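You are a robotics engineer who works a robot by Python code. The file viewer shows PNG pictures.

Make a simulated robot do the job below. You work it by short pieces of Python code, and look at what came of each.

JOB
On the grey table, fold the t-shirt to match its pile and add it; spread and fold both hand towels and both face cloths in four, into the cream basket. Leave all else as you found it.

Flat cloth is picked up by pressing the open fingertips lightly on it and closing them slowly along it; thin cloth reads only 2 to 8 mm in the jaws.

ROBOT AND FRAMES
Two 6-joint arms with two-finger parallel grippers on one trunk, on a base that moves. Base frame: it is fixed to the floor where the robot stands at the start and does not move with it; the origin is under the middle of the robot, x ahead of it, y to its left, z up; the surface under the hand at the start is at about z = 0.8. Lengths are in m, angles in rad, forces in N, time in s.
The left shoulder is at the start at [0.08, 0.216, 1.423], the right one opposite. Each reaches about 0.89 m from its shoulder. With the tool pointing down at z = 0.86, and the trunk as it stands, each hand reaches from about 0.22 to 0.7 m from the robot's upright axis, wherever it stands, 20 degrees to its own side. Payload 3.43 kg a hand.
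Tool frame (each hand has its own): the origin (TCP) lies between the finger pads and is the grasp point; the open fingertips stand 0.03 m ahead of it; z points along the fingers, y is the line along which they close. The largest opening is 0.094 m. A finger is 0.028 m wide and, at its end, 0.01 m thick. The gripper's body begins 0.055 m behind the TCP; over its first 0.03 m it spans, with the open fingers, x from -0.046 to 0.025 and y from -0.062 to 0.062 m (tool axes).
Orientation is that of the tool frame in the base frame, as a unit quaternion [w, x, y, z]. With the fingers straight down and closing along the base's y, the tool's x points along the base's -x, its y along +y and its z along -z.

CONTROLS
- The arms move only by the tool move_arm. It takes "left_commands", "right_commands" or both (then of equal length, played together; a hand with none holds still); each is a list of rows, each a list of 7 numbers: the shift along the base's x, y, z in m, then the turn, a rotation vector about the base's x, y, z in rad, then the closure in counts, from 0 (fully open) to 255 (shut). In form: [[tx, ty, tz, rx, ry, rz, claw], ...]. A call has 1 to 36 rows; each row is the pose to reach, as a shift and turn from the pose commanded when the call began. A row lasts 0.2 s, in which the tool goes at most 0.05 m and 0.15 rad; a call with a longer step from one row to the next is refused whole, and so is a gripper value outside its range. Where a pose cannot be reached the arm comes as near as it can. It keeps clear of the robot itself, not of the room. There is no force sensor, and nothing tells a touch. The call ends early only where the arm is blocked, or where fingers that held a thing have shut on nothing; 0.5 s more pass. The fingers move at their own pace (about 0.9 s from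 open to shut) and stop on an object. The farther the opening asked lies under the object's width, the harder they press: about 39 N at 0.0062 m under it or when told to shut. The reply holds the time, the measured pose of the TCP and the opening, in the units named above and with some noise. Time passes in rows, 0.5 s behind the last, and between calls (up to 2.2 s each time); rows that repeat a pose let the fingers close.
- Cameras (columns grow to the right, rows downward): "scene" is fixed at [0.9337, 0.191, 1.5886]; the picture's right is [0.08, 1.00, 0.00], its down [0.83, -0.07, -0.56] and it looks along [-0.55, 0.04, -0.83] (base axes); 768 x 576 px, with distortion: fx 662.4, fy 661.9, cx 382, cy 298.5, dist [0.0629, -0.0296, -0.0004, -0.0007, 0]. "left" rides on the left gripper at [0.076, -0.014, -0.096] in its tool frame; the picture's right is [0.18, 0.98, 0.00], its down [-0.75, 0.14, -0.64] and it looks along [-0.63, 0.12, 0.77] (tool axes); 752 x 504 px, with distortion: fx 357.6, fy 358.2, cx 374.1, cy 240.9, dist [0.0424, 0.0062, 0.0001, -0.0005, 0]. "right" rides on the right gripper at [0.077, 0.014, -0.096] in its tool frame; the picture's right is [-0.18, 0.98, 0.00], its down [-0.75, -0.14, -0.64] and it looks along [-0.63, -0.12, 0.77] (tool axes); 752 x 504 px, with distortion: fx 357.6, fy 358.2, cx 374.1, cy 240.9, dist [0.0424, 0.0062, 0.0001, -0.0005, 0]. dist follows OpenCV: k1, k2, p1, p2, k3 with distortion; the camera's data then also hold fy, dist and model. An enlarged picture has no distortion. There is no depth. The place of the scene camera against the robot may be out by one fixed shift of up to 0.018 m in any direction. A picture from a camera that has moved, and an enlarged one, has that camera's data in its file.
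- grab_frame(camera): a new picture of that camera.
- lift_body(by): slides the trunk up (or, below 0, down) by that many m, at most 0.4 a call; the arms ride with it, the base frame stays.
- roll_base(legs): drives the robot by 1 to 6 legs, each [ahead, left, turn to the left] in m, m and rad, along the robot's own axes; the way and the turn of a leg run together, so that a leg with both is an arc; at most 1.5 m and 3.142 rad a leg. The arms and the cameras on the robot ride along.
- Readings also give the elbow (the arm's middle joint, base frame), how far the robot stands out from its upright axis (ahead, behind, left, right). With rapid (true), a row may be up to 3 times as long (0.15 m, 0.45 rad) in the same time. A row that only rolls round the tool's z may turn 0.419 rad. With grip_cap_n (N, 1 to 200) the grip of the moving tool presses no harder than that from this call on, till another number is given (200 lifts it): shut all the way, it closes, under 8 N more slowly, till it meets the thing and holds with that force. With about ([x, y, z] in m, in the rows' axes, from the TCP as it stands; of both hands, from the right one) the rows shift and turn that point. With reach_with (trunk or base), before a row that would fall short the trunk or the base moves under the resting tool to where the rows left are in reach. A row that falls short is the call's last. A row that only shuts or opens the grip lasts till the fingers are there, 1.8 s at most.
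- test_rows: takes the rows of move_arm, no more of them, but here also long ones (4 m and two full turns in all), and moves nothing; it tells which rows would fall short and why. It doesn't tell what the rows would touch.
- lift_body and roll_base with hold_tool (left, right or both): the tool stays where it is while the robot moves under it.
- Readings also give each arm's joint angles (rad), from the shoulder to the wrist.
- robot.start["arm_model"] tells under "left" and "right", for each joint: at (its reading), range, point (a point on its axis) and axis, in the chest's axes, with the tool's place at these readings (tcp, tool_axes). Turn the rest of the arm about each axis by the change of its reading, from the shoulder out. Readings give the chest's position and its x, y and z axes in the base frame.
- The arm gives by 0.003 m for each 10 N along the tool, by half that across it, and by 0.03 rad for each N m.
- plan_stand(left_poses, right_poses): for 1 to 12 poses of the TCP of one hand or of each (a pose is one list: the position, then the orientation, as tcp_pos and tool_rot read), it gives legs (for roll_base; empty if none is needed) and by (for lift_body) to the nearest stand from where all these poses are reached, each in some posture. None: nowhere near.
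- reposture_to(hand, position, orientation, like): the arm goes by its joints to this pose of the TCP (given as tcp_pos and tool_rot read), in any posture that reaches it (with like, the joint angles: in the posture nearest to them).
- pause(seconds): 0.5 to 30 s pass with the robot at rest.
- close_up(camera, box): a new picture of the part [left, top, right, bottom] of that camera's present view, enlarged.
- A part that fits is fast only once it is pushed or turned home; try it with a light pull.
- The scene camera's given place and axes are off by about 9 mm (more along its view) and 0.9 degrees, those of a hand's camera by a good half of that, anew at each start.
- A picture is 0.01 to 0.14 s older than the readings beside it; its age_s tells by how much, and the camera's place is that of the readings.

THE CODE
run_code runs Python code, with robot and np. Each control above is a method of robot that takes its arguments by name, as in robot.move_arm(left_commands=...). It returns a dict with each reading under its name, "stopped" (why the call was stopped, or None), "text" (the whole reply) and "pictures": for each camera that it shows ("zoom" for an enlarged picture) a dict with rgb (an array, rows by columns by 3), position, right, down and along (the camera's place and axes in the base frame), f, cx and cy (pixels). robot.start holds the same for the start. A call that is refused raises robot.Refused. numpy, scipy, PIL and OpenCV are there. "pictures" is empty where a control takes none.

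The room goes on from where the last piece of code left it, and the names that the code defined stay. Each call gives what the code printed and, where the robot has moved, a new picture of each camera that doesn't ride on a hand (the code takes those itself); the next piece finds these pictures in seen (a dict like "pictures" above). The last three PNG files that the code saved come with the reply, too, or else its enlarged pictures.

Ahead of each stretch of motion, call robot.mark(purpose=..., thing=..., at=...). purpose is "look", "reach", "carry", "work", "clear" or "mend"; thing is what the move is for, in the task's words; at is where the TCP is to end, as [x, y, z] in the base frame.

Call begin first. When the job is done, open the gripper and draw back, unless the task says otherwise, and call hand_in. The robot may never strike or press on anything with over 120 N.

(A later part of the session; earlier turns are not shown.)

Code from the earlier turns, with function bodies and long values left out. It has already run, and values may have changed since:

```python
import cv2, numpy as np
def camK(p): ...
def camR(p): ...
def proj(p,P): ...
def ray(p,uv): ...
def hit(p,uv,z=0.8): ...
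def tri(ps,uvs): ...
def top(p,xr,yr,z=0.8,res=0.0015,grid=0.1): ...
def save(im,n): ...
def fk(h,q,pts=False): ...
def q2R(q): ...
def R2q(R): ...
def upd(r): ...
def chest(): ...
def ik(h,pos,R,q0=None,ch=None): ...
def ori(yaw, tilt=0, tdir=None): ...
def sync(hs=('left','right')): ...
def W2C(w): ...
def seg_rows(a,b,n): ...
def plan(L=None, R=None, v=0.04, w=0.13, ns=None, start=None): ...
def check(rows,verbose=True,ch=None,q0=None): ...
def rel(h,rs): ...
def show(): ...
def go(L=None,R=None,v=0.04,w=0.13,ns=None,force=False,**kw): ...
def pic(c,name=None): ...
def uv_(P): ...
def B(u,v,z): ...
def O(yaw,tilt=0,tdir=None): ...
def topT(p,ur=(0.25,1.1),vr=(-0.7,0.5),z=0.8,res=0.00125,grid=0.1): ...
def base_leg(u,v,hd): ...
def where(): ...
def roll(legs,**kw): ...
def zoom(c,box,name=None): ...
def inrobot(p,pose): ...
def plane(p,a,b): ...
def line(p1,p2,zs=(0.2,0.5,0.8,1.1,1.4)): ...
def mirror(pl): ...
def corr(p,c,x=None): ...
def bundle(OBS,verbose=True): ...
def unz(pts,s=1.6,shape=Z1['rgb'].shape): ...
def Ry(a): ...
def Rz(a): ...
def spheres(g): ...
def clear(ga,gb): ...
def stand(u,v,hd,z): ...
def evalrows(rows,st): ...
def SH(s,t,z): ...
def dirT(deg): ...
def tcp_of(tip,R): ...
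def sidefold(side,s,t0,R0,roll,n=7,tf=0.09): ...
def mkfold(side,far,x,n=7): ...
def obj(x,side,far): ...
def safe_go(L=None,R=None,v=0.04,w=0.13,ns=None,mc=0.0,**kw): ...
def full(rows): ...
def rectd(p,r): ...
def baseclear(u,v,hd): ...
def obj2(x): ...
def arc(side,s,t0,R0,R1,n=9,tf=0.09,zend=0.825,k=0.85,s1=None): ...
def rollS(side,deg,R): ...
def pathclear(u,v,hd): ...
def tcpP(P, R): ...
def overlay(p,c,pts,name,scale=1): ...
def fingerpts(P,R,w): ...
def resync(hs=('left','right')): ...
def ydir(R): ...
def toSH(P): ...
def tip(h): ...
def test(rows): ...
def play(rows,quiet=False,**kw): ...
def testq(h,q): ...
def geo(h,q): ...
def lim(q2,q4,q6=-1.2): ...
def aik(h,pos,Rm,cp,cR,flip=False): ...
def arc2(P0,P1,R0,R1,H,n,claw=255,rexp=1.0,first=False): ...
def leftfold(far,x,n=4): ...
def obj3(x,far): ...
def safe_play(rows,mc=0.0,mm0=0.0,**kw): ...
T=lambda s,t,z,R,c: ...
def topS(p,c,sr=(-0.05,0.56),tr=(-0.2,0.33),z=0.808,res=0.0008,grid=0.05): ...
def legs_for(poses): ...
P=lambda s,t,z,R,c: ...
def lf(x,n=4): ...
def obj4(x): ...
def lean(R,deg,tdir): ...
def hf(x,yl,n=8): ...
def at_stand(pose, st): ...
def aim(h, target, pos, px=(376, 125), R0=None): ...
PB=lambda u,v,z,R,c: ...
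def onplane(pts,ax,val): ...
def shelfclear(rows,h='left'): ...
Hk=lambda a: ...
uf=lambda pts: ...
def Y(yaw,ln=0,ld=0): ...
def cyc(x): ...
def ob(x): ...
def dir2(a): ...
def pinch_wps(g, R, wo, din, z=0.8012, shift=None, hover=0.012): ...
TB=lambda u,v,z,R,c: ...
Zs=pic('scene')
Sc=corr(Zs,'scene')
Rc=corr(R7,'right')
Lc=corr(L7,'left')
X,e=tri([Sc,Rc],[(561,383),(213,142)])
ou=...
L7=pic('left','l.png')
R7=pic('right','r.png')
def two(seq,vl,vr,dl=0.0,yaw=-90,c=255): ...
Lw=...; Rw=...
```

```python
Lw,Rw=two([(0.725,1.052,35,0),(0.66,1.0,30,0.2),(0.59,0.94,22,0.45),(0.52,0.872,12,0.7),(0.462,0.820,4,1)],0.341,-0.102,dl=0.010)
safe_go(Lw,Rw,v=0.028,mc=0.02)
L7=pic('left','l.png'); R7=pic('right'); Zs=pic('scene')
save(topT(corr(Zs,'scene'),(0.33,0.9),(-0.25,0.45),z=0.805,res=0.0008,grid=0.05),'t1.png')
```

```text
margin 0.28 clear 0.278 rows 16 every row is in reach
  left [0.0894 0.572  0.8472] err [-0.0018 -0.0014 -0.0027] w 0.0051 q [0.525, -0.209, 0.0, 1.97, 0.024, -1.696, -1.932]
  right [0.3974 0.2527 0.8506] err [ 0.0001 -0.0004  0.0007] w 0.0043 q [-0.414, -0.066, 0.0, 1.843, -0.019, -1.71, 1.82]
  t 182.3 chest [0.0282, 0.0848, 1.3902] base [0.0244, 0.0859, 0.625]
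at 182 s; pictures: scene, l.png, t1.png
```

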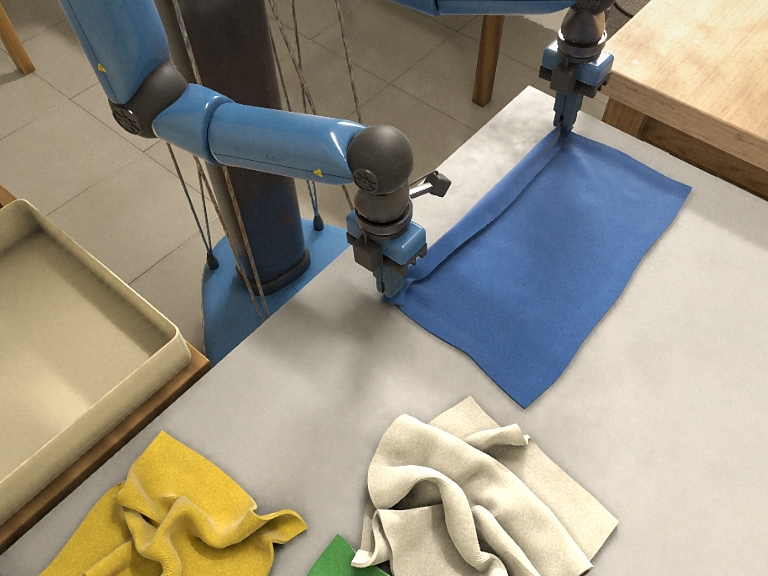

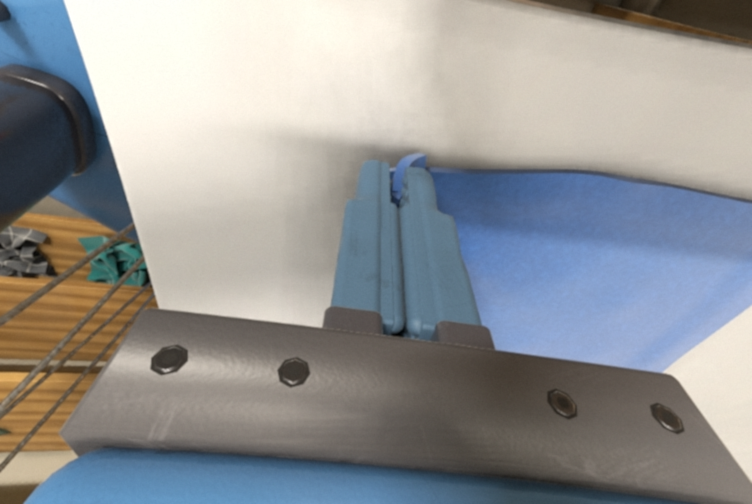

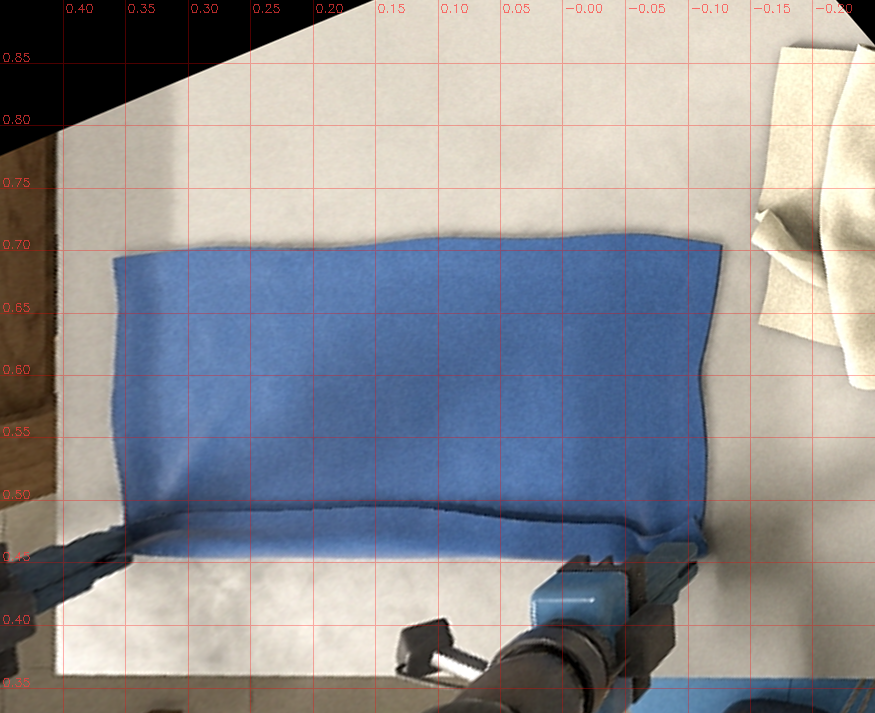

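```python
resync()
C24=W2C(0.024); R0_=Y(-90,0)
Lw=[TB(0.462,0.339,0.816,Y(-90,3),C24),TB(0.412,0.339,0.812,R0_,C24),TB(0.42,0.339,0.86,R0_,W2C(0.04))]
Rw=[TB(0.455,-0.100,0.816,Y(-90,3),C24),TB(0.408,-0.100,0.812,R0_,C24),TB(0.42,-0.100,0.86,R0_,W2C(0.04))]
safe_go(Lw,Rw,v=[0.02,0.014,0.025],ns=[3,0,0],mc=0.02)
L7=pic('left','l.png'); R7=pic('right','r.png'); Zs=pic('scene')
save(topT(corr(Zs,'scene'),(0.33,0.8),(-0.2,0.45),z=0.805,res=0.0008,grid=0.05),'t1.png')
```

```text
margin 0.10 clear 0.264 rows 9 left hand would fall short: row 7, 8 (row 7: the arm would meet the robot's body; short by 0.011 m and 0.017 rad; another posture of the arm reaches the last pose; with reach_with the robot looks for a place from which the rows are in reach)
Traceback (most recent call last):
  File "code92", line 6, in <module>
    safe_go(Lw,Rw,v=[0.02,0.014,0.025],ns=[3,0,0],mc=0.02)
    ~~~~~~~^^^^^^^^^^^^^^^^^^^^^^^^^^^^^^^^^^^^^^^^^^^^^^^
  File "code22", line 3, in safe_go
    rows=plan(L,R,v,w,ns); return safe_play(rows,mc=mc,**kw)
                                  ~~~~~~~~~^^^^^^^^^^^^^^^^^
  File "code35", line 10, in safe_play
    raise RuntimeError('bad plan')
RuntimeError: bad plan
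at 182 s; pictures: scene
```

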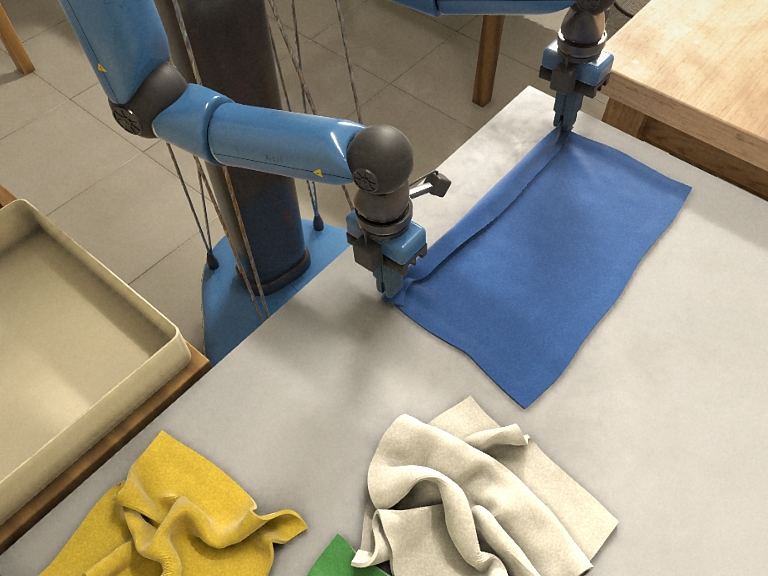

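```python
def q2lim(h,q1):
    lo,hi=0.1,-0.9
    for _ in range(6):
        m=(lo+hi)/2
        if 'short' in testq(h,[q1,m,0,1.75-m,0,-1.6,0]): hi=m
        else: lo=m
    return lo
Q1S=[-0.2,0.1,0.3,0.5,0.7,1.0,1.3,1.6]
Q2S=[q2lim('right',a) for a in Q1S]; print(np.round(Q2S,2))
_aik2=aik
def aik(h,pos,Rm,cp,cR,flip=False):
    q,mm,g=_aik2(h,pos,Rm,cp,cR,flip)
    return q,min(mm,q[1]-np.interp(q[0],Q1S,Q2S)),g
Lw=[TB(0.462,0.339,0.816,Y(-90,1),C24),TB(0.414,0.339,0.812,Y(-90,-7),C24),TB(0.425,0.339,0.86,Y(-90,-4),W2C(0.04))]
safe_go(Lw,Rw,v=[0.02,0.014,0.025],ns=[3,0,0],mc=0.02)
L7=pic('left','l.png'); R7=pic('right','r.png'); Zs=pic('scene')
save(topT(corr(Zs,'scene'),(0.33,0.8),(-0.2,0.45),z=0.805,res=0.0008,grid=0.05),'t1.png')
```

```text
[-0.81 -0.81 -0.56 -0.32 -0.24 -0.12  0.1   0.1 ]
margin 0.05 clear 0.260 rows 9 every row is in reach
  left [0.0625 0.5419 0.8903] err [0.0002 0.0002 0.0004] w 0.0398 q [0.532, -0.223, 0.0, 2.119, -0.03, -1.963, -1.953]
  right [0.3683 0.2267 0.8898] err [ 0.0006  0.0004 -0.0002] w 0.0406 q [-0.44, -0.115, 0.0, 2.019, 0.0, -1.901, 1.85]
  t 185.4 chest [0.028, 0.0845, 1.3902] base [0.0244, 0.0859, 0.625]
at 185 s; pictures: scene, l.png, r.png, t1.png
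```

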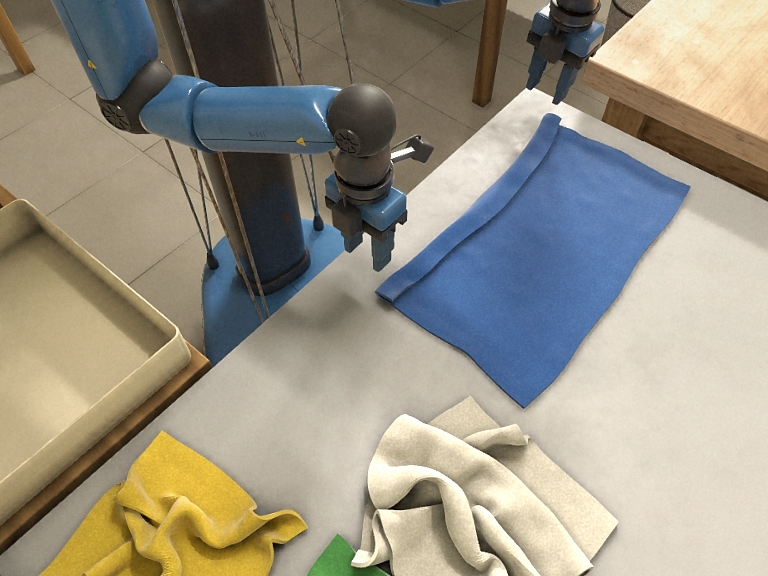

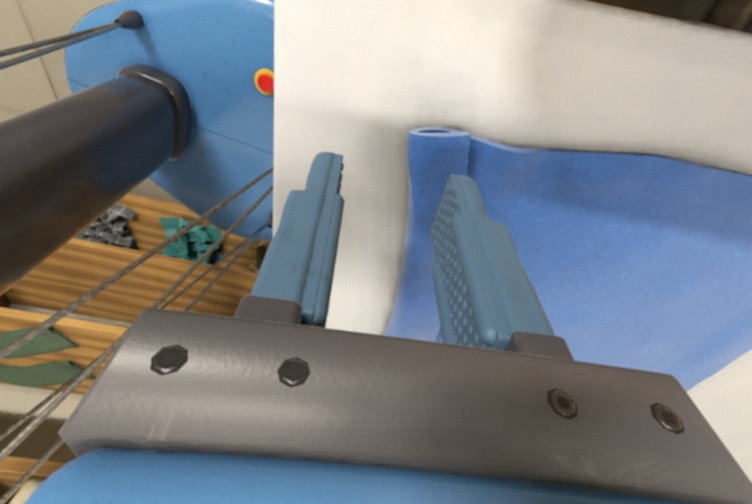

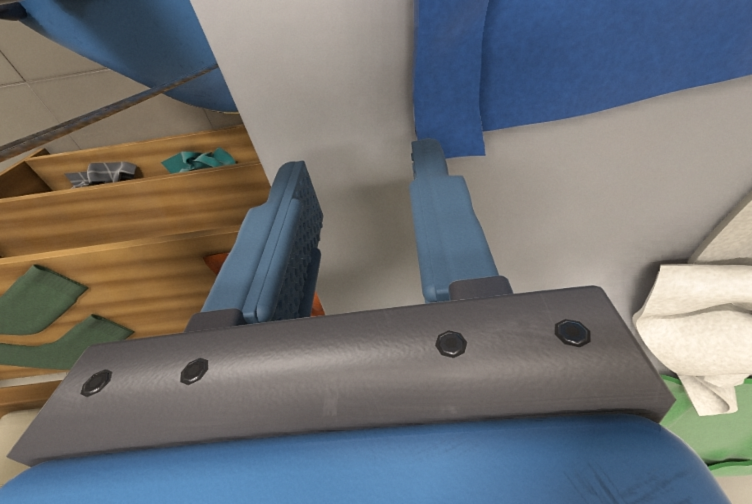

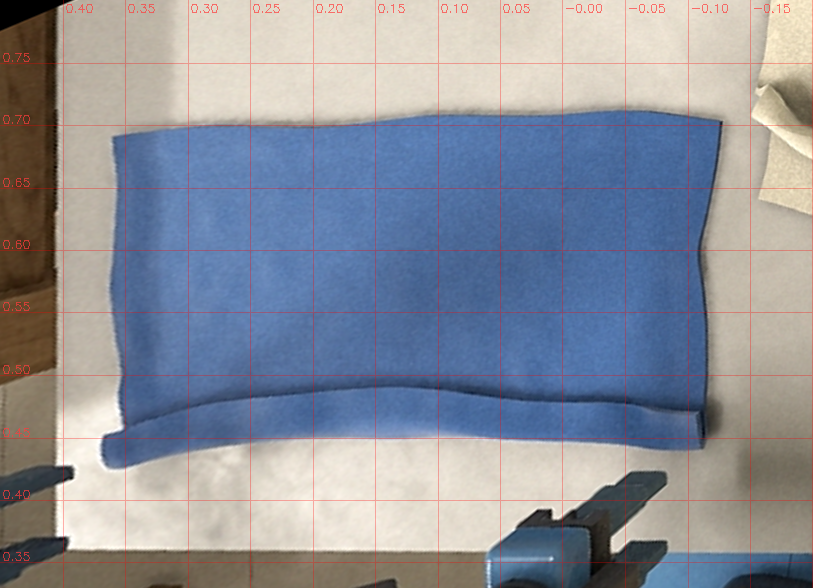

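```python
resync()
Rs=O(0,0); Rs1=O(0,8)
Lw=[PB(0.53,0.25,0.85,Rs1,0),PB(0.525,0.245,0.82,Rs,0),PB(0.512,0.245,0.8065,Rs,0),PB(0.405,0.245,0.8065,Rs,0),PB(0.42,0.29,0.86,Rs,W2C(0.06))]
Rw=[PB(0.53,-0.01,0.85,Rs1,0),PB(0.525,-0.005,0.82,Rs,0),PB(0.512,-0.005,0.8065,Rs,0),PB(0.405,-0.005,0.8065,Rs,0),PB(0.42,-0.06,0.86,Rs,W2C(0.06))]
robot.mark(purpose='work',thing='blue hand towel, smooth the rolled edge flat',at=list(Lw[3][0]))
safe_go(Lw,Rw,v=[0.04,0.02,0.012,0.016,0.03],w=0.147,mc=0.02)
L7=pic('left','l.png'); R7=pic('right','r.png'); Zs=pic('scene')
save(topT(corr(Zs,'scene'),(0.33,0.8),(-0.2,0.45),z=0.805,res=0.0008,grid=0.05),'t1.png')
```

```text
margin 0.06 clear 0.108 rows 25 every row is in reach
  left [0.0917 0.5017 0.8899] err [-0.0002 -0.0003 -0.0001] w 0.0601 q [0.374, -0.328, 0.0, 2.203, 0.002, -1.873, -0.216]
  right [0.3388 0.2543 0.8893] err [-0.0006 -0.0003 -0.0007] w 0.0601 q [-0.562, -0.082, 0.0, 1.984, -0.002, -1.899, 0.401]
  t 191.0 chest [0.0279, 0.0846, 1.3902] base [0.0244, 0.0859, 0.625]
at 191 s; pictures: scene, l.png, r.png, t1.png
```

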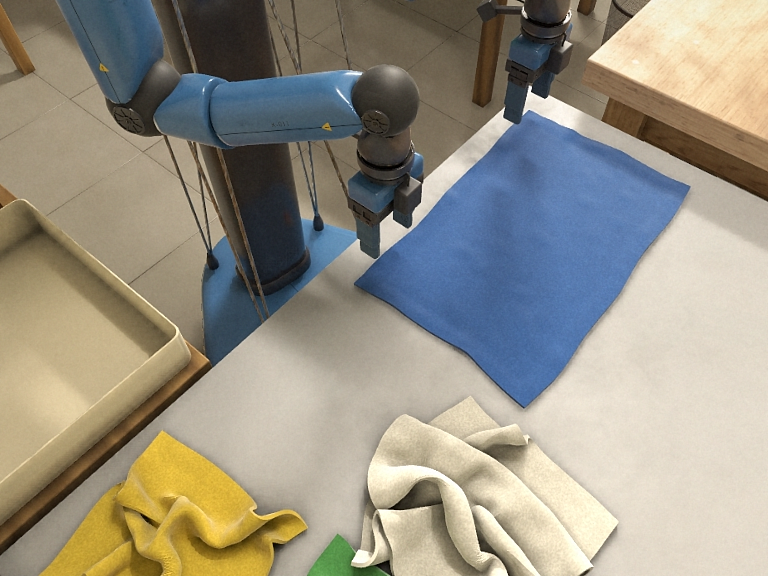

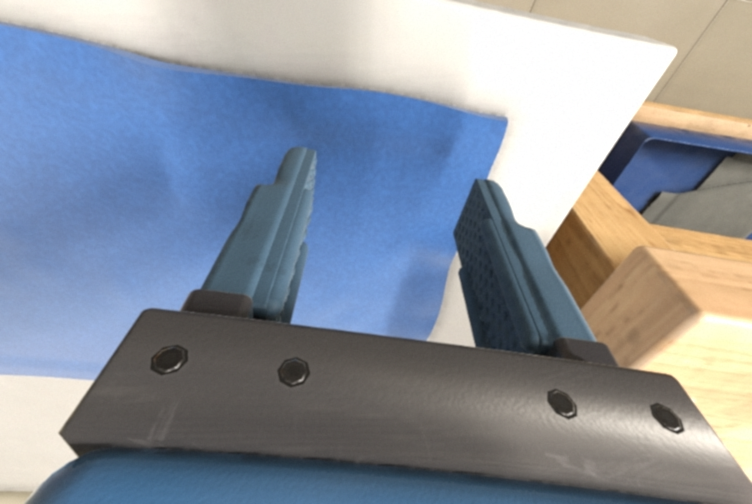

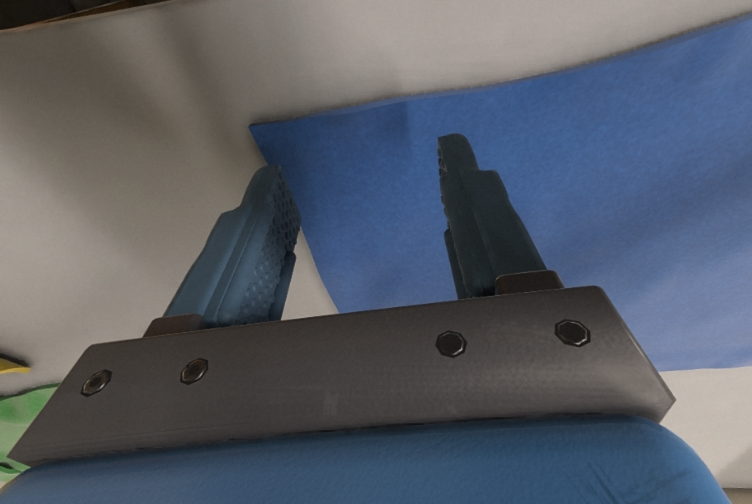

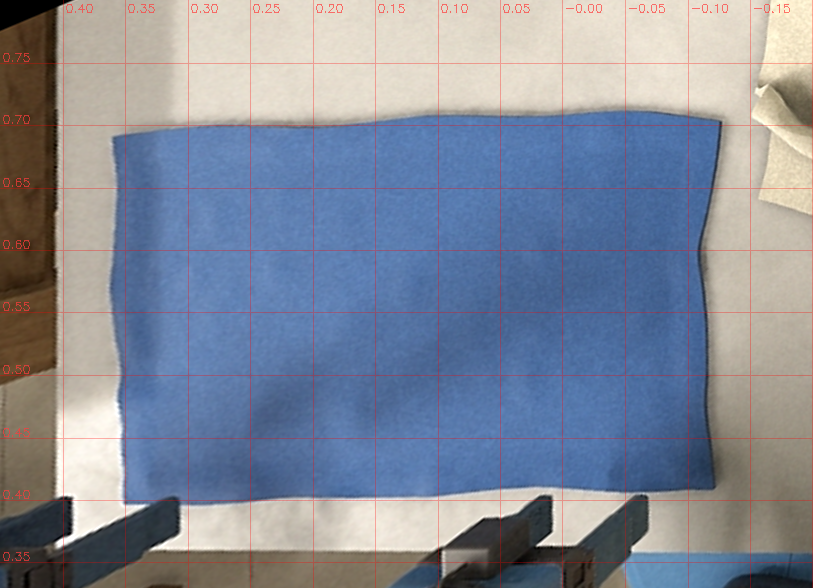

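```python
nl=uv_(hit(corr(L7,'left'),[(507,117)],0.805))[0,:2]; nr=uv_(hit(corr(R7,'right'),[(249,125)],0.805))[0,:2]
Sc=corr(Zs,'scene'); print(nl,nr,uv_(hit(Sc,[(529,110),(355,284),(689,186),(524,407)],0.805))[:,:2])
WO=0.046
gl=nl+dir2(0)*0.009+dir2(-90)*(0.010+WO/2); gr=nr+dir2(0)*0.009+dir2(90)*(0.010+WO/2)
RLg=O(-1,0); RRg=O(1,0)
robot.mark(purpose='reach',thing='blue hand towel, near corners',at=list(B(*gl,0.833)))
safe_go(pinch_wps(gl,RLg,WO,-90,z=0.8025),pinch_wps(gr,RRg,WO,90,z=0.8025),mc=0.02,v=[0.025,0.005,1,1,1],ns=[0,0,1,7,2])
L7=pic('left','l.png'); R7=pic('right','r.png')
```

```text
[0.3987 0.3468] [ 0.4084 -0.1213] [[ 0.3982  0.3504]
 [ 0.4117 -0.1204]
 [ 0.6895  0.3593]
 [ 0.7031 -0.1253]]
margin -0.02 clear 0.223 rows 16 left hand would fall short: row 3, 4, 5, 6, 7, 8, 9, 10, 11 (row 3: the arm would meet the robot's body; short by 0.012 m and 0.0 rad; another posture of the arm reaches the last pose; with reach_with the robot looks for a place from which the rows are in reach)
2 [ 0.49 -0.36  0.    2.08  0.   -1.72 -0.35] -0.02 [-0.48 -0.13  0.    1.89 -0.   -1.76  0.3 ] 0.25 0.26
3 [ 0.49 -0.36  0.    2.07  0.   -1.71 -0.35] -0.02 [-0.48 -0.13  0.    1.88 -0.   -1.75  0.3 ] 0.26 0.26
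4 [ 0.49 -0.36  0.    2.06  0.   -1.7  -0.35] -0.02 [-0.48 -0.13  0.    1.87 -0.   -1.73  0.3 ] 0.27 0.26
5 [ 0.49 -0.36  0.    2.04  0.   -1.69 -0.35] -0.02 [-0.48 -0.13  0.    1.85 -0.   -1.72  0.3 ] 0.28 0.26
6 [ 0.49 -0.36  0.    2.04  0.   -1.69 -0.35] -0.02 [-0.48 -0.13  0.    1.85 -0.   -1.72  0.3 ] 0.28 0.26
7 [ 0.47 -0.36  0.    2.04  0.   -1.69 -0.33] -0.01 [-0.49 -0.13  0.    1.85 -0.   -1.72  0.31] 0.28 0.255
Traceback (most recent call last):
  File "code95", line 8, in <module>
    safe_go(pinch_wps(gl,RLg,WO,-90,z=0.8025),pinch_wps(gr,RRg,WO,90,z=0.8025),mc=0.02,v=[0.025,0.005,1,1,1],ns=[0,0,1,7,2])
    ~~~~~~~^^^^^^^^^^^^^^^^^^^^^^^^^^^^^^^^^^^^^^^^^^^^^^^^^^^^^^^^^^^^^^^^^^^^^^^^^^^^^^^^^^^^^^^^^^^^^^^^^^^^^^^^^^^^^^^^^
  File "code22", line 3, in safe_go
    rows=plan(L,R,v,w,ns); return safe_play(rows,mc=mc,**kw)
                                  ~~~~~~~~~^^^^^^^^^^^^^^^^^
  File "code35", line 10, in safe_play
    raise RuntimeError('bad plan')
RuntimeError: bad plan
at 191 s; pictures: scene
```

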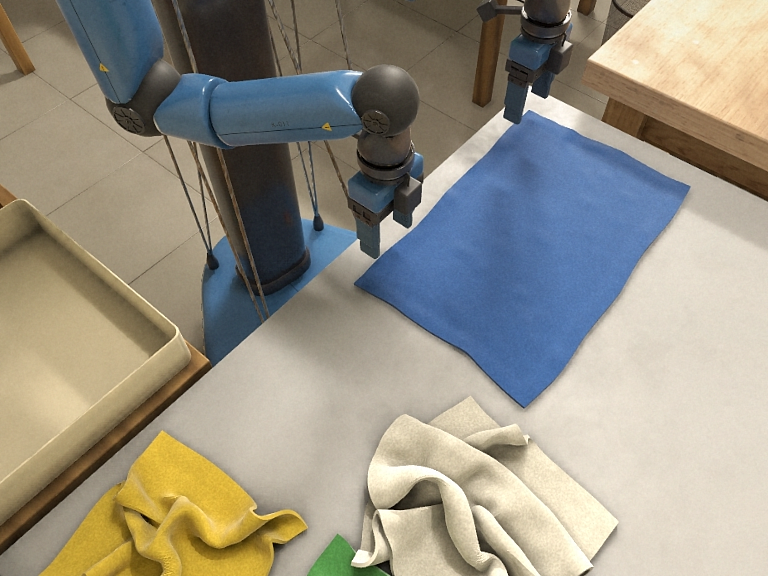

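```python
RLg=O(-1,-5); gl=nl+dir2(0)*0.008+dir2(-90)*(0.009+WO/2)
safe_go(pinch_wps(gl,RLg,WO,-90,z=0.8025),pinch_wps(gr,RRg,WO,90,z=0.8025),mc=0.02,v=[0.025,0.005,1,1,1],ns=[0,0,1,7,2])
L7=pic('left','l.png'); R7=pic('right','r.png')
```

```text
margin 0.06 clear 0.224 rows 16 every row is in reach
  left [0.0798 0.4991 0.8347] err [-0.0001  0.0002  0.0012] w 0.0074 q [0.389, -0.321, 0.0, 2.021, -0.024, -1.778, -0.25]
  right [0.3445 0.2458 0.8341] err [-0.0001  0.      0.0016] w 0.0043 q [-0.534, -0.115, 0.0, 1.841, 0.0, -1.726, 0.361]
  t 194.3 chest [0.0277, 0.0841, 1.3902] base [0.0244, 0.0859, 0.627]
at 195 s; pictures: scene, l.png, r.png
```

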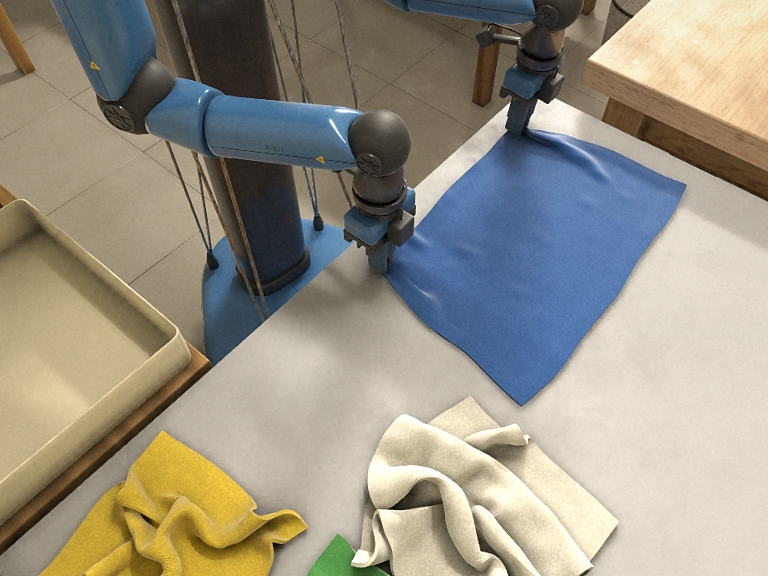

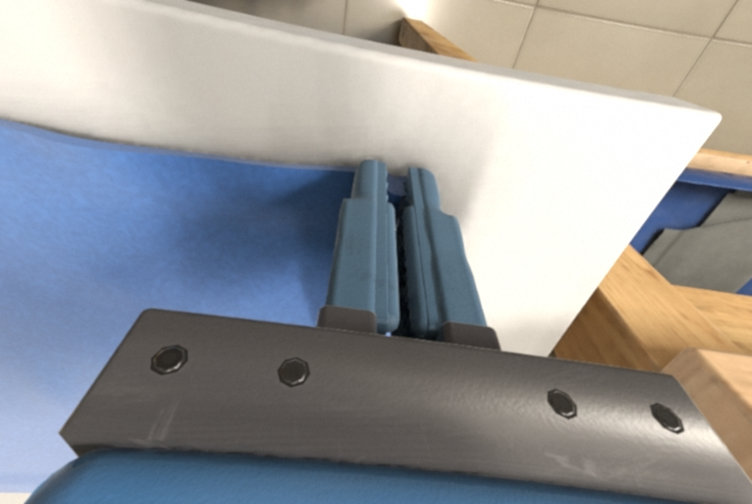

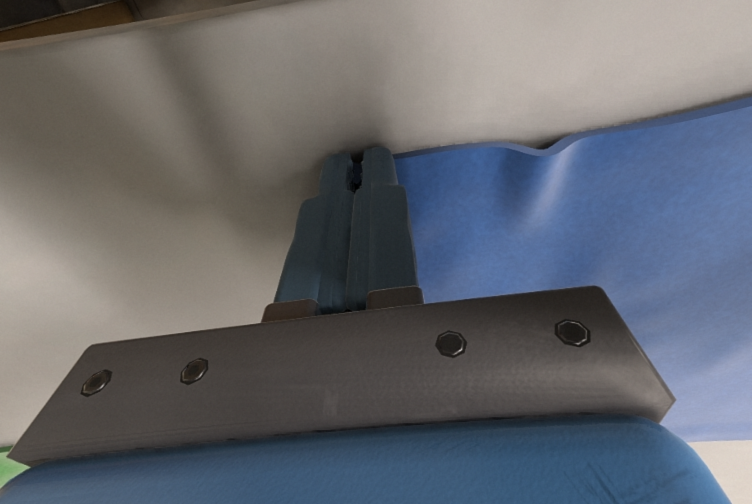

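```python
Sc=corr(seen['scene'],'scene'); fl,fr=uv_(hit(Sc,[(685,184),(522,405)],0.805))[:,:2]; print(fl,fr)
tl,tr=uv_(tip('left'))[0],uv_(tip('right'))[0]; print(tl,tr)
RL1=O(-1,-8); RR1=O(1,-3)
rows={'left':arc2(tip('left'),B(fl[0]-0.052,tl[1]+0.007,0.826),RLg,RL1,0.098,14),'right':arc2(tip('right'),B(fr[0]-0.052,tr[1]-0.002,0.826),RRg,RR1,0.098,14)}
def bump(rows,deg,ld=0):
    # lean the tool by up to deg in mid-arc, about the fingertips
    n=len(rows); out=[]
    for i,r in enumerate(rows):
        t=r[0]+0.03*r[1].apply([0,0,1]); R=lean(r[1],deg*np.sin(np.pi*(i+1)/n),ld); out.append([tcp_of(t,R),R,r[2]])
    return out
rows={'left':bump(rows['left'],17),'right':bump(rows['right'],10)}
robot.mark(purpose='work',thing='blue hand towel, first fold',at=list(rows['left'][-1][0]))
safe_play(rows,mc=0.02)
L7=pic('left','l.png'); R7=pic('right','r.png'); Zs=pic('scene')
save(topT(corr(Zs,'scene'),(0.43,0.8),(-0.2,0.45),z=0.81,res=0.0008,grid=0.05),'t1.png')
```

```text
[0.6828 0.3593] [ 0.6996 -0.1247]
[0.4067 0.2963 0.8036] [ 0.4174 -0.0699  0.8025]
margin 0.07 clear 0.224 rows 14 every row is in reach
  left [0.2344 0.6632 0.8563] err [-0.0002 -0.0002  0.0006] w 0.007 q [0.29, 0.34, 0.0, 1.339, -0.021, -1.822, -0.152]
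  right [0.5095 0.4079 0.8559] err [-0.0003 -0.0004 -0.0001] w 0.0039 q [-0.368, 0.581, 0.0, 0.956, 0.009, -1.587, 0.195]
  t 198.0 chest [0.0277, 0.0841, 1.3902] base [0.0244, 0.0859, 0.625]
at 198 s; pictures: scene, l.png, r.png, t1.png
```

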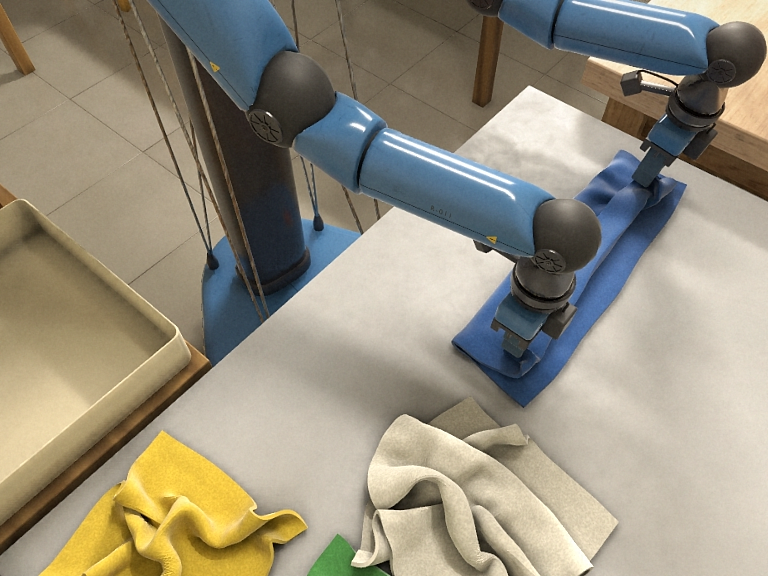

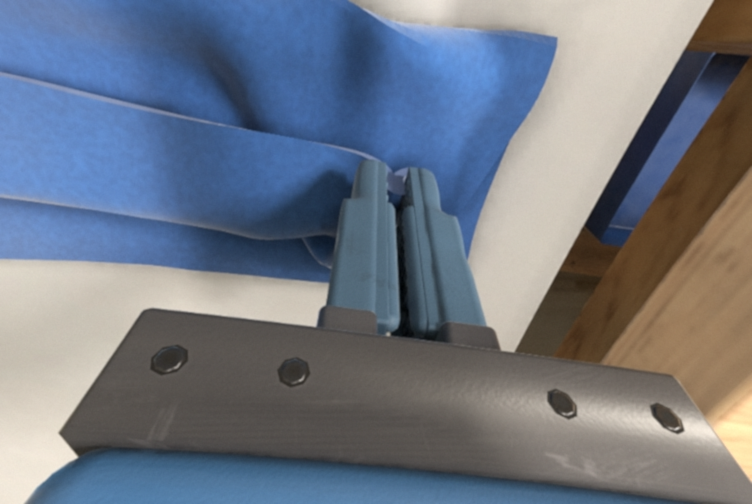

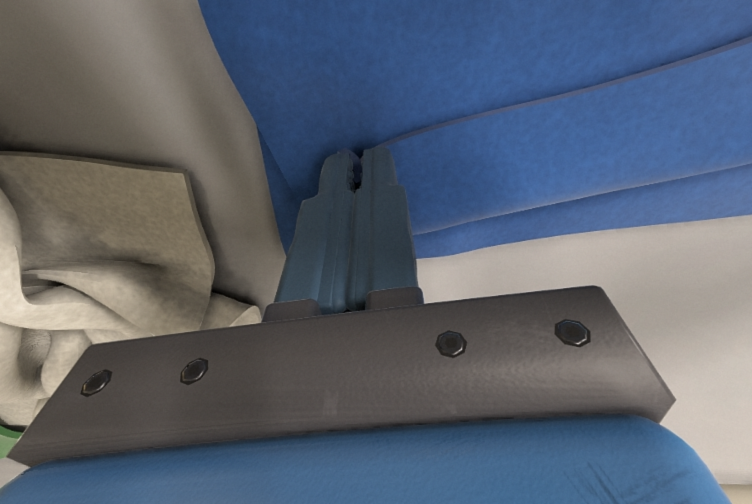

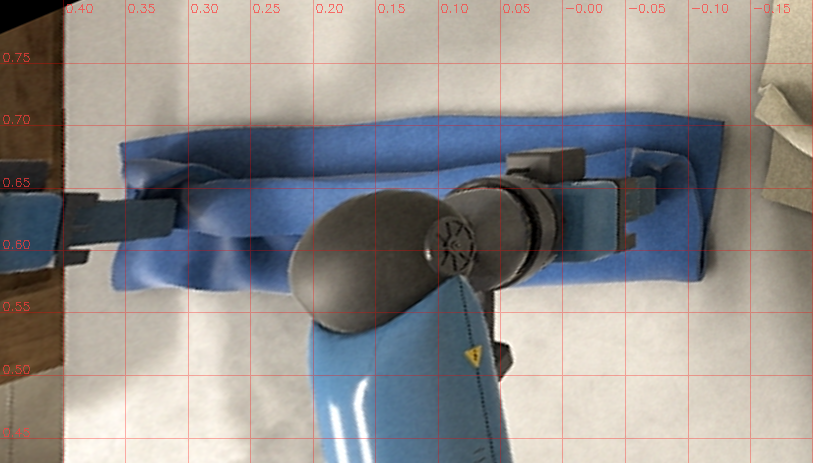

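```python
vl,vr=uv_(tip('left'))[0,1],uv_(tip('right'))[0,1]
seq=[(-0.075,0.865,0),(-0.125,0.905,9),(-0.168,0.918,14),(-0.135,0.905,10),(-0.105,0.865,2),(-0.086,0.832,-5),(-0.083,0.820,-8)]
Lw=[TB(fl[0]+0.003+d,vl,z,O(-1,t),255) for d,z,t in seq]; Rw=[TB(fr[0]+0.002+d,vr,z,O(1,t*0.7),255) for d,z,t in seq]
robot.mark(purpose='mend',thing='blue hand towel, first fold',at=list(Lw[-1][0]))
safe_go(Lw,Rw,v=0.026,mc=0.02)
L7=pic('left','l.png'); R7=pic('right'); Zs=pic('scene')
save(topT(corr(Zs,'scene'),(0.43,0.8),(-0.2,0.45),z=0.81,res=0.0008,grid=0.05),'t1.png')
```

```text
margin 0.12 clear 0.233 rows 15 every row is in reach
  left [0.214  0.6431 0.8503] err [-0.0008 -0.0005  0.0006] w 0.007 q [0.298, 0.255, 0.0, 1.445, -0.021, -1.838, -0.164]
  right [0.4896 0.3881 0.85  ] err [-0.0007 -0.0006  0.0001] w 0.0039 q [-0.375, 0.517, 0.0, 1.047, 0.023, -1.656, 0.201]
  t 201.6 chest [0.0274, 0.0839, 1.3902] base [0.0244, 0.0859, 0.625]
at 202 s; pictures: scene, l.png, t1.png
```

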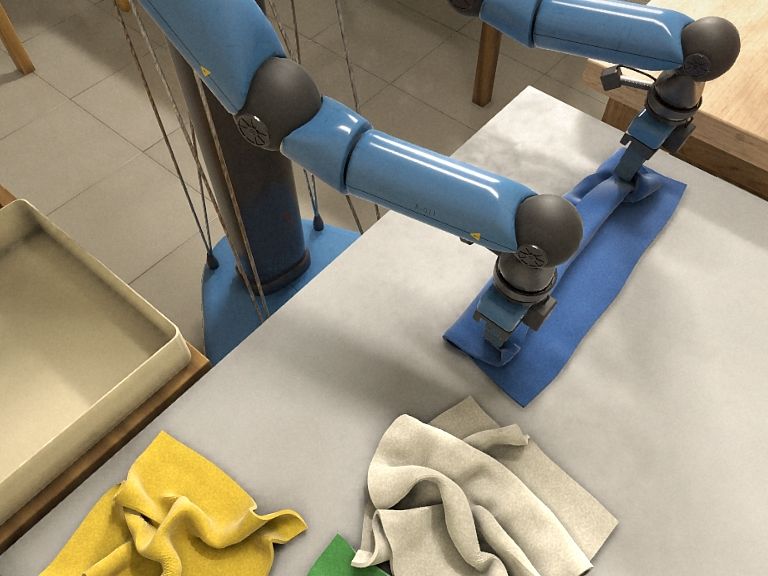

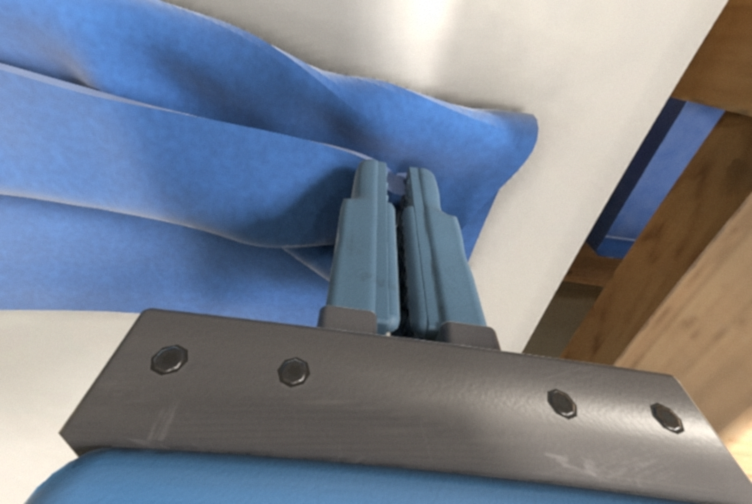

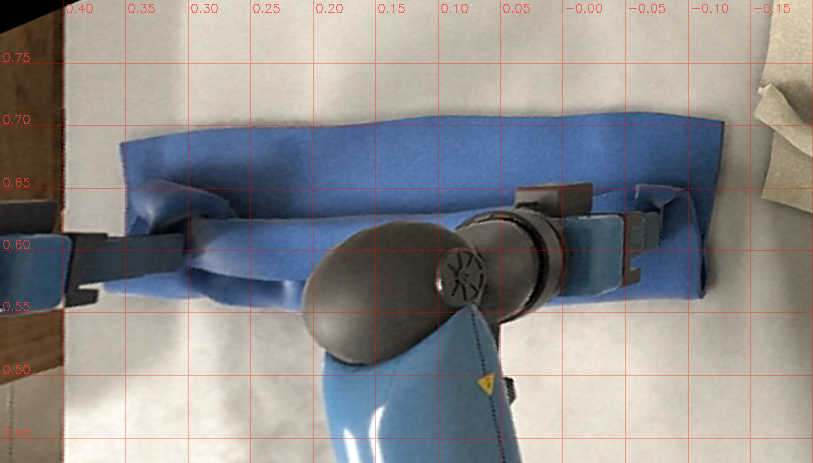

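```python
ul,ur=fl[0]-0.08,fr[0]-0.081; C46=W2C(0.046); Rl=O(-1,-3); Rr=O(1,0)
Lw=[TB(ul,vl+0.016,0.821,O(-1,-8),C46),PB(ul-0.02,0.285,0.845,Rl,W2C(0.08)),PB(0.568,0.252,0.835,Rl,0),PB(0.568,0.252,0.8118,Rl,0),PB(0.70,0.262,0.8112,Rl,0),PB(0.70,0.28,0.87,O(0,8),W2C(0.06))]
Rw=[TB(ur,vr-0.016,0.821,O(1,-5),C46),PB(ur-0.02,-0.05,0.845,Rr,W2C(0.08)),PB(0.578,-0.018,0.835,Rr,0),PB(0.578,-0.018,0.8118,Rr,0),PB(0.712,-0.028,0.8112,O(1,8),0),PB(0.70,-0.08,0.88,O(0,15),W2C(0.06))]
robot.mark(purpose='work',thing='blue hand towel, smooth the first fold',at=list(Lw[4][0]))
safe_go(Lw,Rw,v=[0.02,0.025,0.025,0.012,0.017,0.03],ns=[4,0,0,0,0,0],mc=0.02)
L7=pic('left','l.png'); R7=pic('right'); Zs=pic('scene')
save(topT(corr(Zs,'scene'),(0.43,0.8),(-0.2,0.45),z=0.81,res=0.0008,grid=0.05),'t1.png')
```

```text
margin 0.13 clear 0.128 rows 22 every row is in reach
  left [0.2941 0.6899 0.9012] err [ 0.0001 -0.0001 -0.0003] w 0.0601 q [0.241, 0.351, 0.0, 1.468, 0.012, -1.679, -0.08]
  right [0.5459 0.4339 0.9121] err [-0.0002  0.001  -0.0002] w 0.0597 q [-0.361, 0.499, 0.0, 1.251, -0.051, -1.492, 0.197]
  t 206.7 chest [0.0283, 0.0851, 1.3902] base [0.0244, 0.0859, 0.625]
at 207 s; pictures: scene, l.png, t1.png
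```

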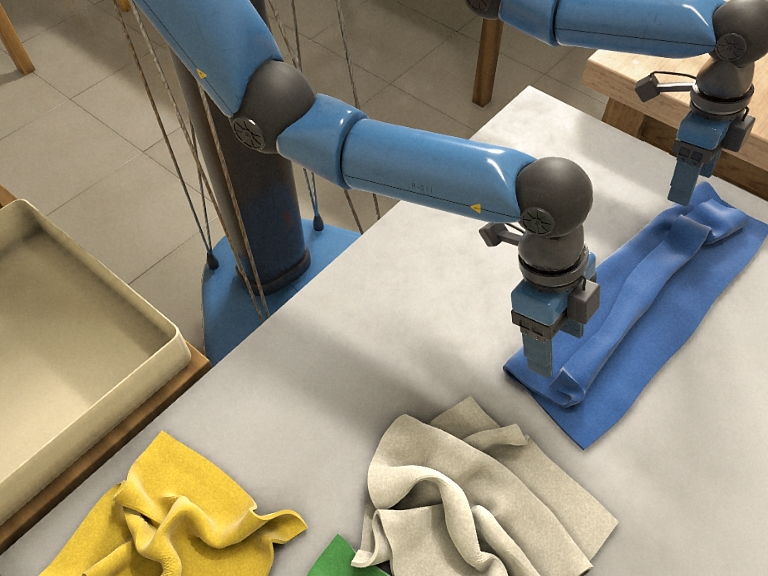

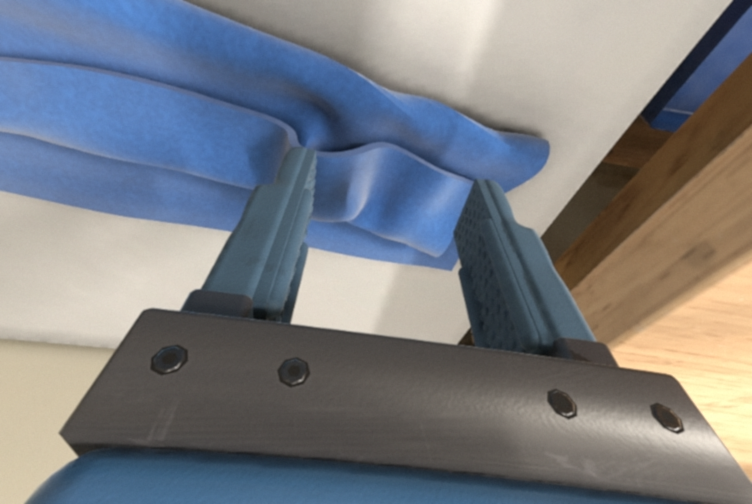

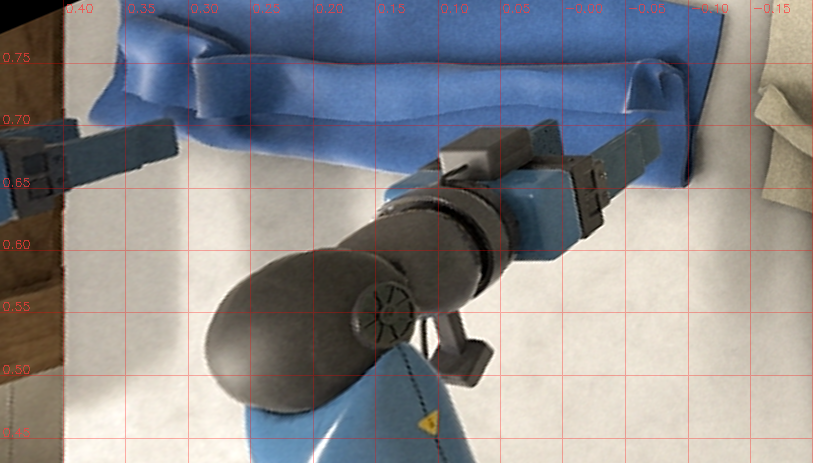

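```python
print(uv_(hit(corr(Zs,'scene'),[(583,448),(767,240)],0.805))[:,:2],uv_(hit(corr(L7,'left'),[(453,268)],0.805))[:,:2])
def cyc2(ln,lh,un,vl=0.335,vr=-0.10):
    seq=[(0.80,0.803,0),(0.80,0.95,22),(0.82,1.10,lh),(0.7,0.99,40),(un+0.02,0.82,ln),(un-0.025,0.84,ln),(un+0.26,0.803,0),(un+0.15,0.92,30)]
    return {'left':[list(TB(u,vl,z,Y(-90,l),0)) for u,z,l in seq],'right':[list(TB(u,vr,z,Y(-90,l),0)) for u,z,l in seq]}
for st_ in((0.12,0.11,0,1.33),(0.12,0.11,0,1.30),(0.13,0.10,0,1.35),(0.135,0.09,-2,1.35)):
  for un in(0.50,0.53):
    r_=cyc2(55,42,un); print(st_,un,round(baseclear(*st_[:3]),3),[[float(round(aik(h,p[0],p[1].as_matrix(),*stand(*st_))[1],2)) for p in r_[h]] for h in r_])
```

```text
[[ 0.7875 -0.1246]
 [ 0.8253  0.3306]] [[0.8188 0.3562]]
(0.12, 0.11, 0, 1.33) 0.5 0.02 [[0.26, 0.29, 0.28, 0.37, 0.17, 0.01, 0.38, 0.34], [0.26, 0.29, 0.28, 0.37, 0.17, 0.03, 0.38, 0.34]]
(0.12, 0.11, 0, 1.33) 0.53 0.02 [[0.26, 0.29, 0.28, 0.37, 0.26, 0.12, 0.36, 0.36], [0.26, 0.29, 0.28, 0.37, 0.25, 0.12, 0.36, 0.36]]
(0.12, 0.11, 0, 1.3) 0.5 0.02 [[0.4, 0.22, 0.21, 0.28, 0.16, -0.01, 0.29, 0.24], [0.4, 0.22, 0.21, 0.28, 0.16, 0.01, 0.29, 0.24]]
(0.12, 0.11, 0, 1.3) 0.53 0.02 [[0.4, 0.22, 0.21, 0.28, 0.25, 0.1, 0.38, 0.26], [0.4, 0.22, 0.21, 0.28, 0.25, 0.1, 0.38, 0.26]]
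(0.13, 0.1, 0, 1.35) 0.5 0.014 [[0.25, 0.32, 0.31, 0.39, 0.08, -0.18, 0.42, 0.4], [0.25, 0.32, 0.31, 0.39, 0.16, 0.02, 0.42, 0.4]]
(0.13, 0.1, 0, 1.35) 0.53 0.014 [[0.25, 0.32, 0.31, 0.39, 0.2, -0.01, 0.36, 0.42], [0.25, 0.32, 0.31, 0.39, 0.24, 0.1, 0.36, 0.42]]
(0.135, 0.09, -2, 1.35) 0.5 0.008 [[0.38, 0.3, 0.29, 0.36, -0.16, -0.5, 0.39, 0.4], [0.21, 0.33, 0.32, 0.4, 0.17, 0.03, 0.43, 0.4]]
(0.135, 0.09, -2, 1.35) 0.53 0.008 [[0.38, 0.3, 0.29, 0.36, 0.0, -0.26, 0.46, 0.41], [0.21, 0.33, 0.32, 0.4, 0.25, 0.12, 0.33, 0.42]]
at 207 s; pictures: none, as the robot has not moved
```

```python
def restand(u,v,hd,z,L,R,via=None,mc=0.02,w=0.147):
    # arms go to the poses that the base and trunk then carry to L and R
    st=stand(u,v,hd,z); legs,m=legs_for((via or [])+[(u,v,hd)]); assert m>0.003,m
    safe_go(L=[at_stand(p,st) for p in L],R=[at_stand(p,st) for p in R],w=w,mc=mc,quiet=True)
    if np.abs(legs).max()>0.004: r=roll(legs)
    dz=z-chest()[0][2]
    if abs(dz)>0.005: r=robot.lift_body(by=float(dz)); upd(r); sync()
    show()
WO=0.038; CW=W2C(WO)
RLg=Y(-90,0); RRg=Y(-90,0)
robot.mark(purpose='mend',thing='blue hand towel, far corners',at=list(B(0.795,0.34,0.833)))
restand(0.12,0.11,0,1.32,[PB(0.795,0.335,0.85,RLg,CW)],[PB(0.765,-0.108,0.85,RRg,CW)])
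L5=pic('left','l.png'); R5=pic('right','r.png')
```

```text
margin 0.22 clear 0.224 rows 12 every row is in reach
stopped None
base uv [0.1218 0.1153 1.3902] hd 0.03241169475401762 out [0.72, 0.41, 0.36, 0.38] L [0.7962 0.3397 0.9477] R [ 0.7665 -0.103   0.9496]
  left [0.3243 0.8002 0.8801] err [0. 0. 0.] w 0.0371 q [0.016, 0.759, 0.0, 0.934, -0.002, -1.698, -1.588]
  right [0.6162 0.4667 0.8805] err [0. 0. 0.] w 0.0378 q [0.002, 0.644, 0.0, 1.145, 0.0, -1.789, 1.567]
  t 213.2 chest [0.0067, 0.1631, 1.3202] base [0.0073, 0.1641, 0.786]
at 213 s; pictures: scene, l.png, r.png
```

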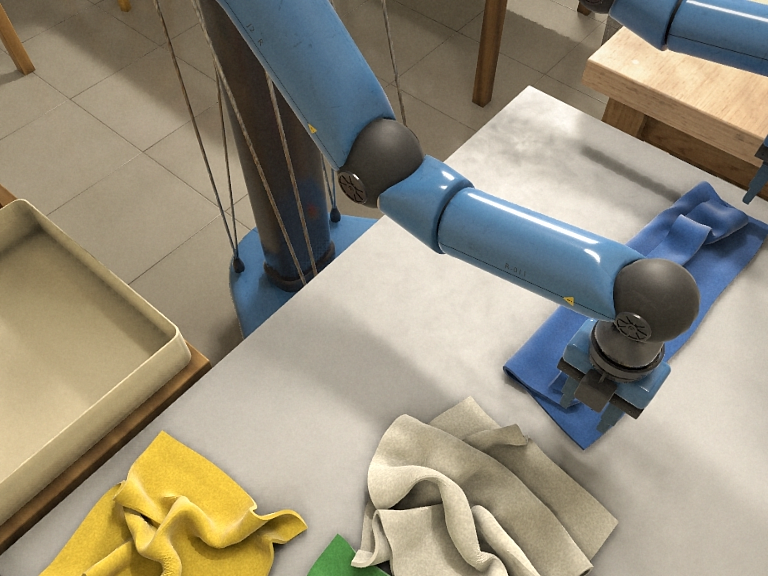

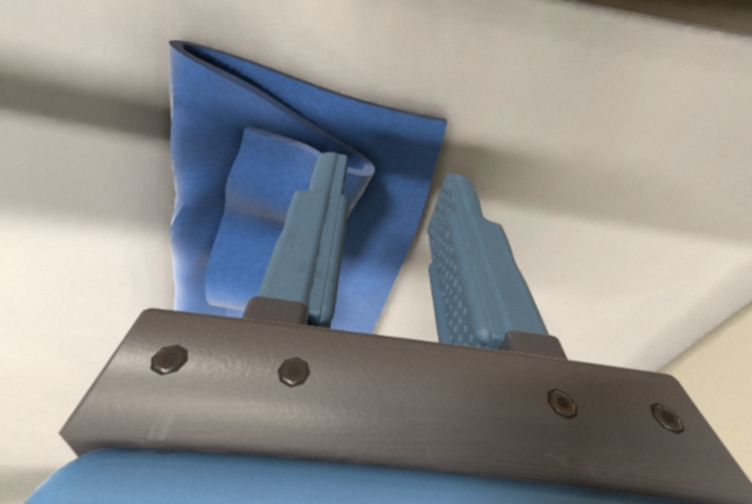

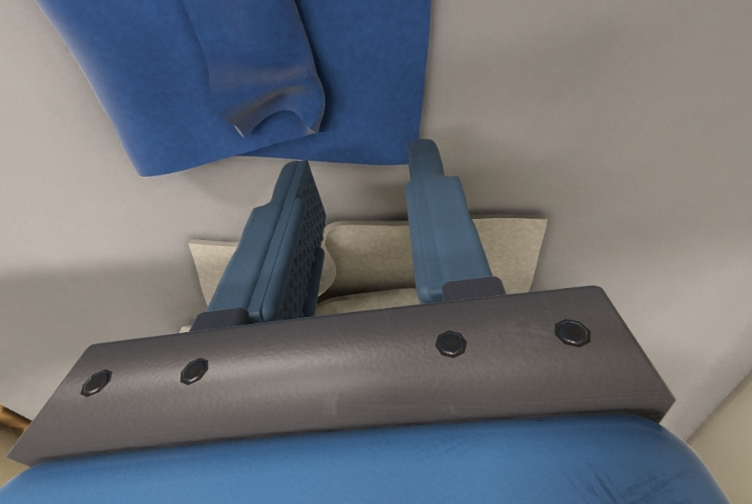

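```python
Lc=corr(L5,'left'); Rc=corr(R5,'right')
cl=uv_(hit(Lc,[(446,120),(432,200),(370,103)],0.805))[:,:2]; print(cl)
for z in(0.812,0.822): print(uv_(hit(Lc,[(374,168),(340,148),(358,205)],z))[:,:2])
print(uv_(hit(Rc,[(414,166),(420,130),(430,10),(330,162)],0.805))[:,:2],uv_(hit(Rc,[(322,130),(320,80)],0.815))[:,:2])
save(np.hstack([topT(Lc,(0.68,0.86),(0.25,0.42),z=0.805,res=0.0004,grid=0.02),topT(Rc,(0.66,0.84),(-0.17,0.0),z=0.805,res=0.0004,grid=0.02)]),'t1.png')
```

```text
[[0.8192 0.3547]
 [0.8253 0.3099]
 [0.782  0.3559]]
[[0.7892 0.327 ]
 [0.771  0.3345]
 [0.7846 0.3033]]
[[0.7885 0.3323]
 [0.7714 0.3393]
 [0.7841 0.31  ]]
[[ 0.7859 -0.1274]
 [ 0.791  -0.108 ]
 [ 0.7997 -0.0589]
 [ 0.7421 -0.1169]] [[ 0.745  -0.0952]
 [ 0.7503 -0.0737]]
at 213 s; pictures: t1.png
```

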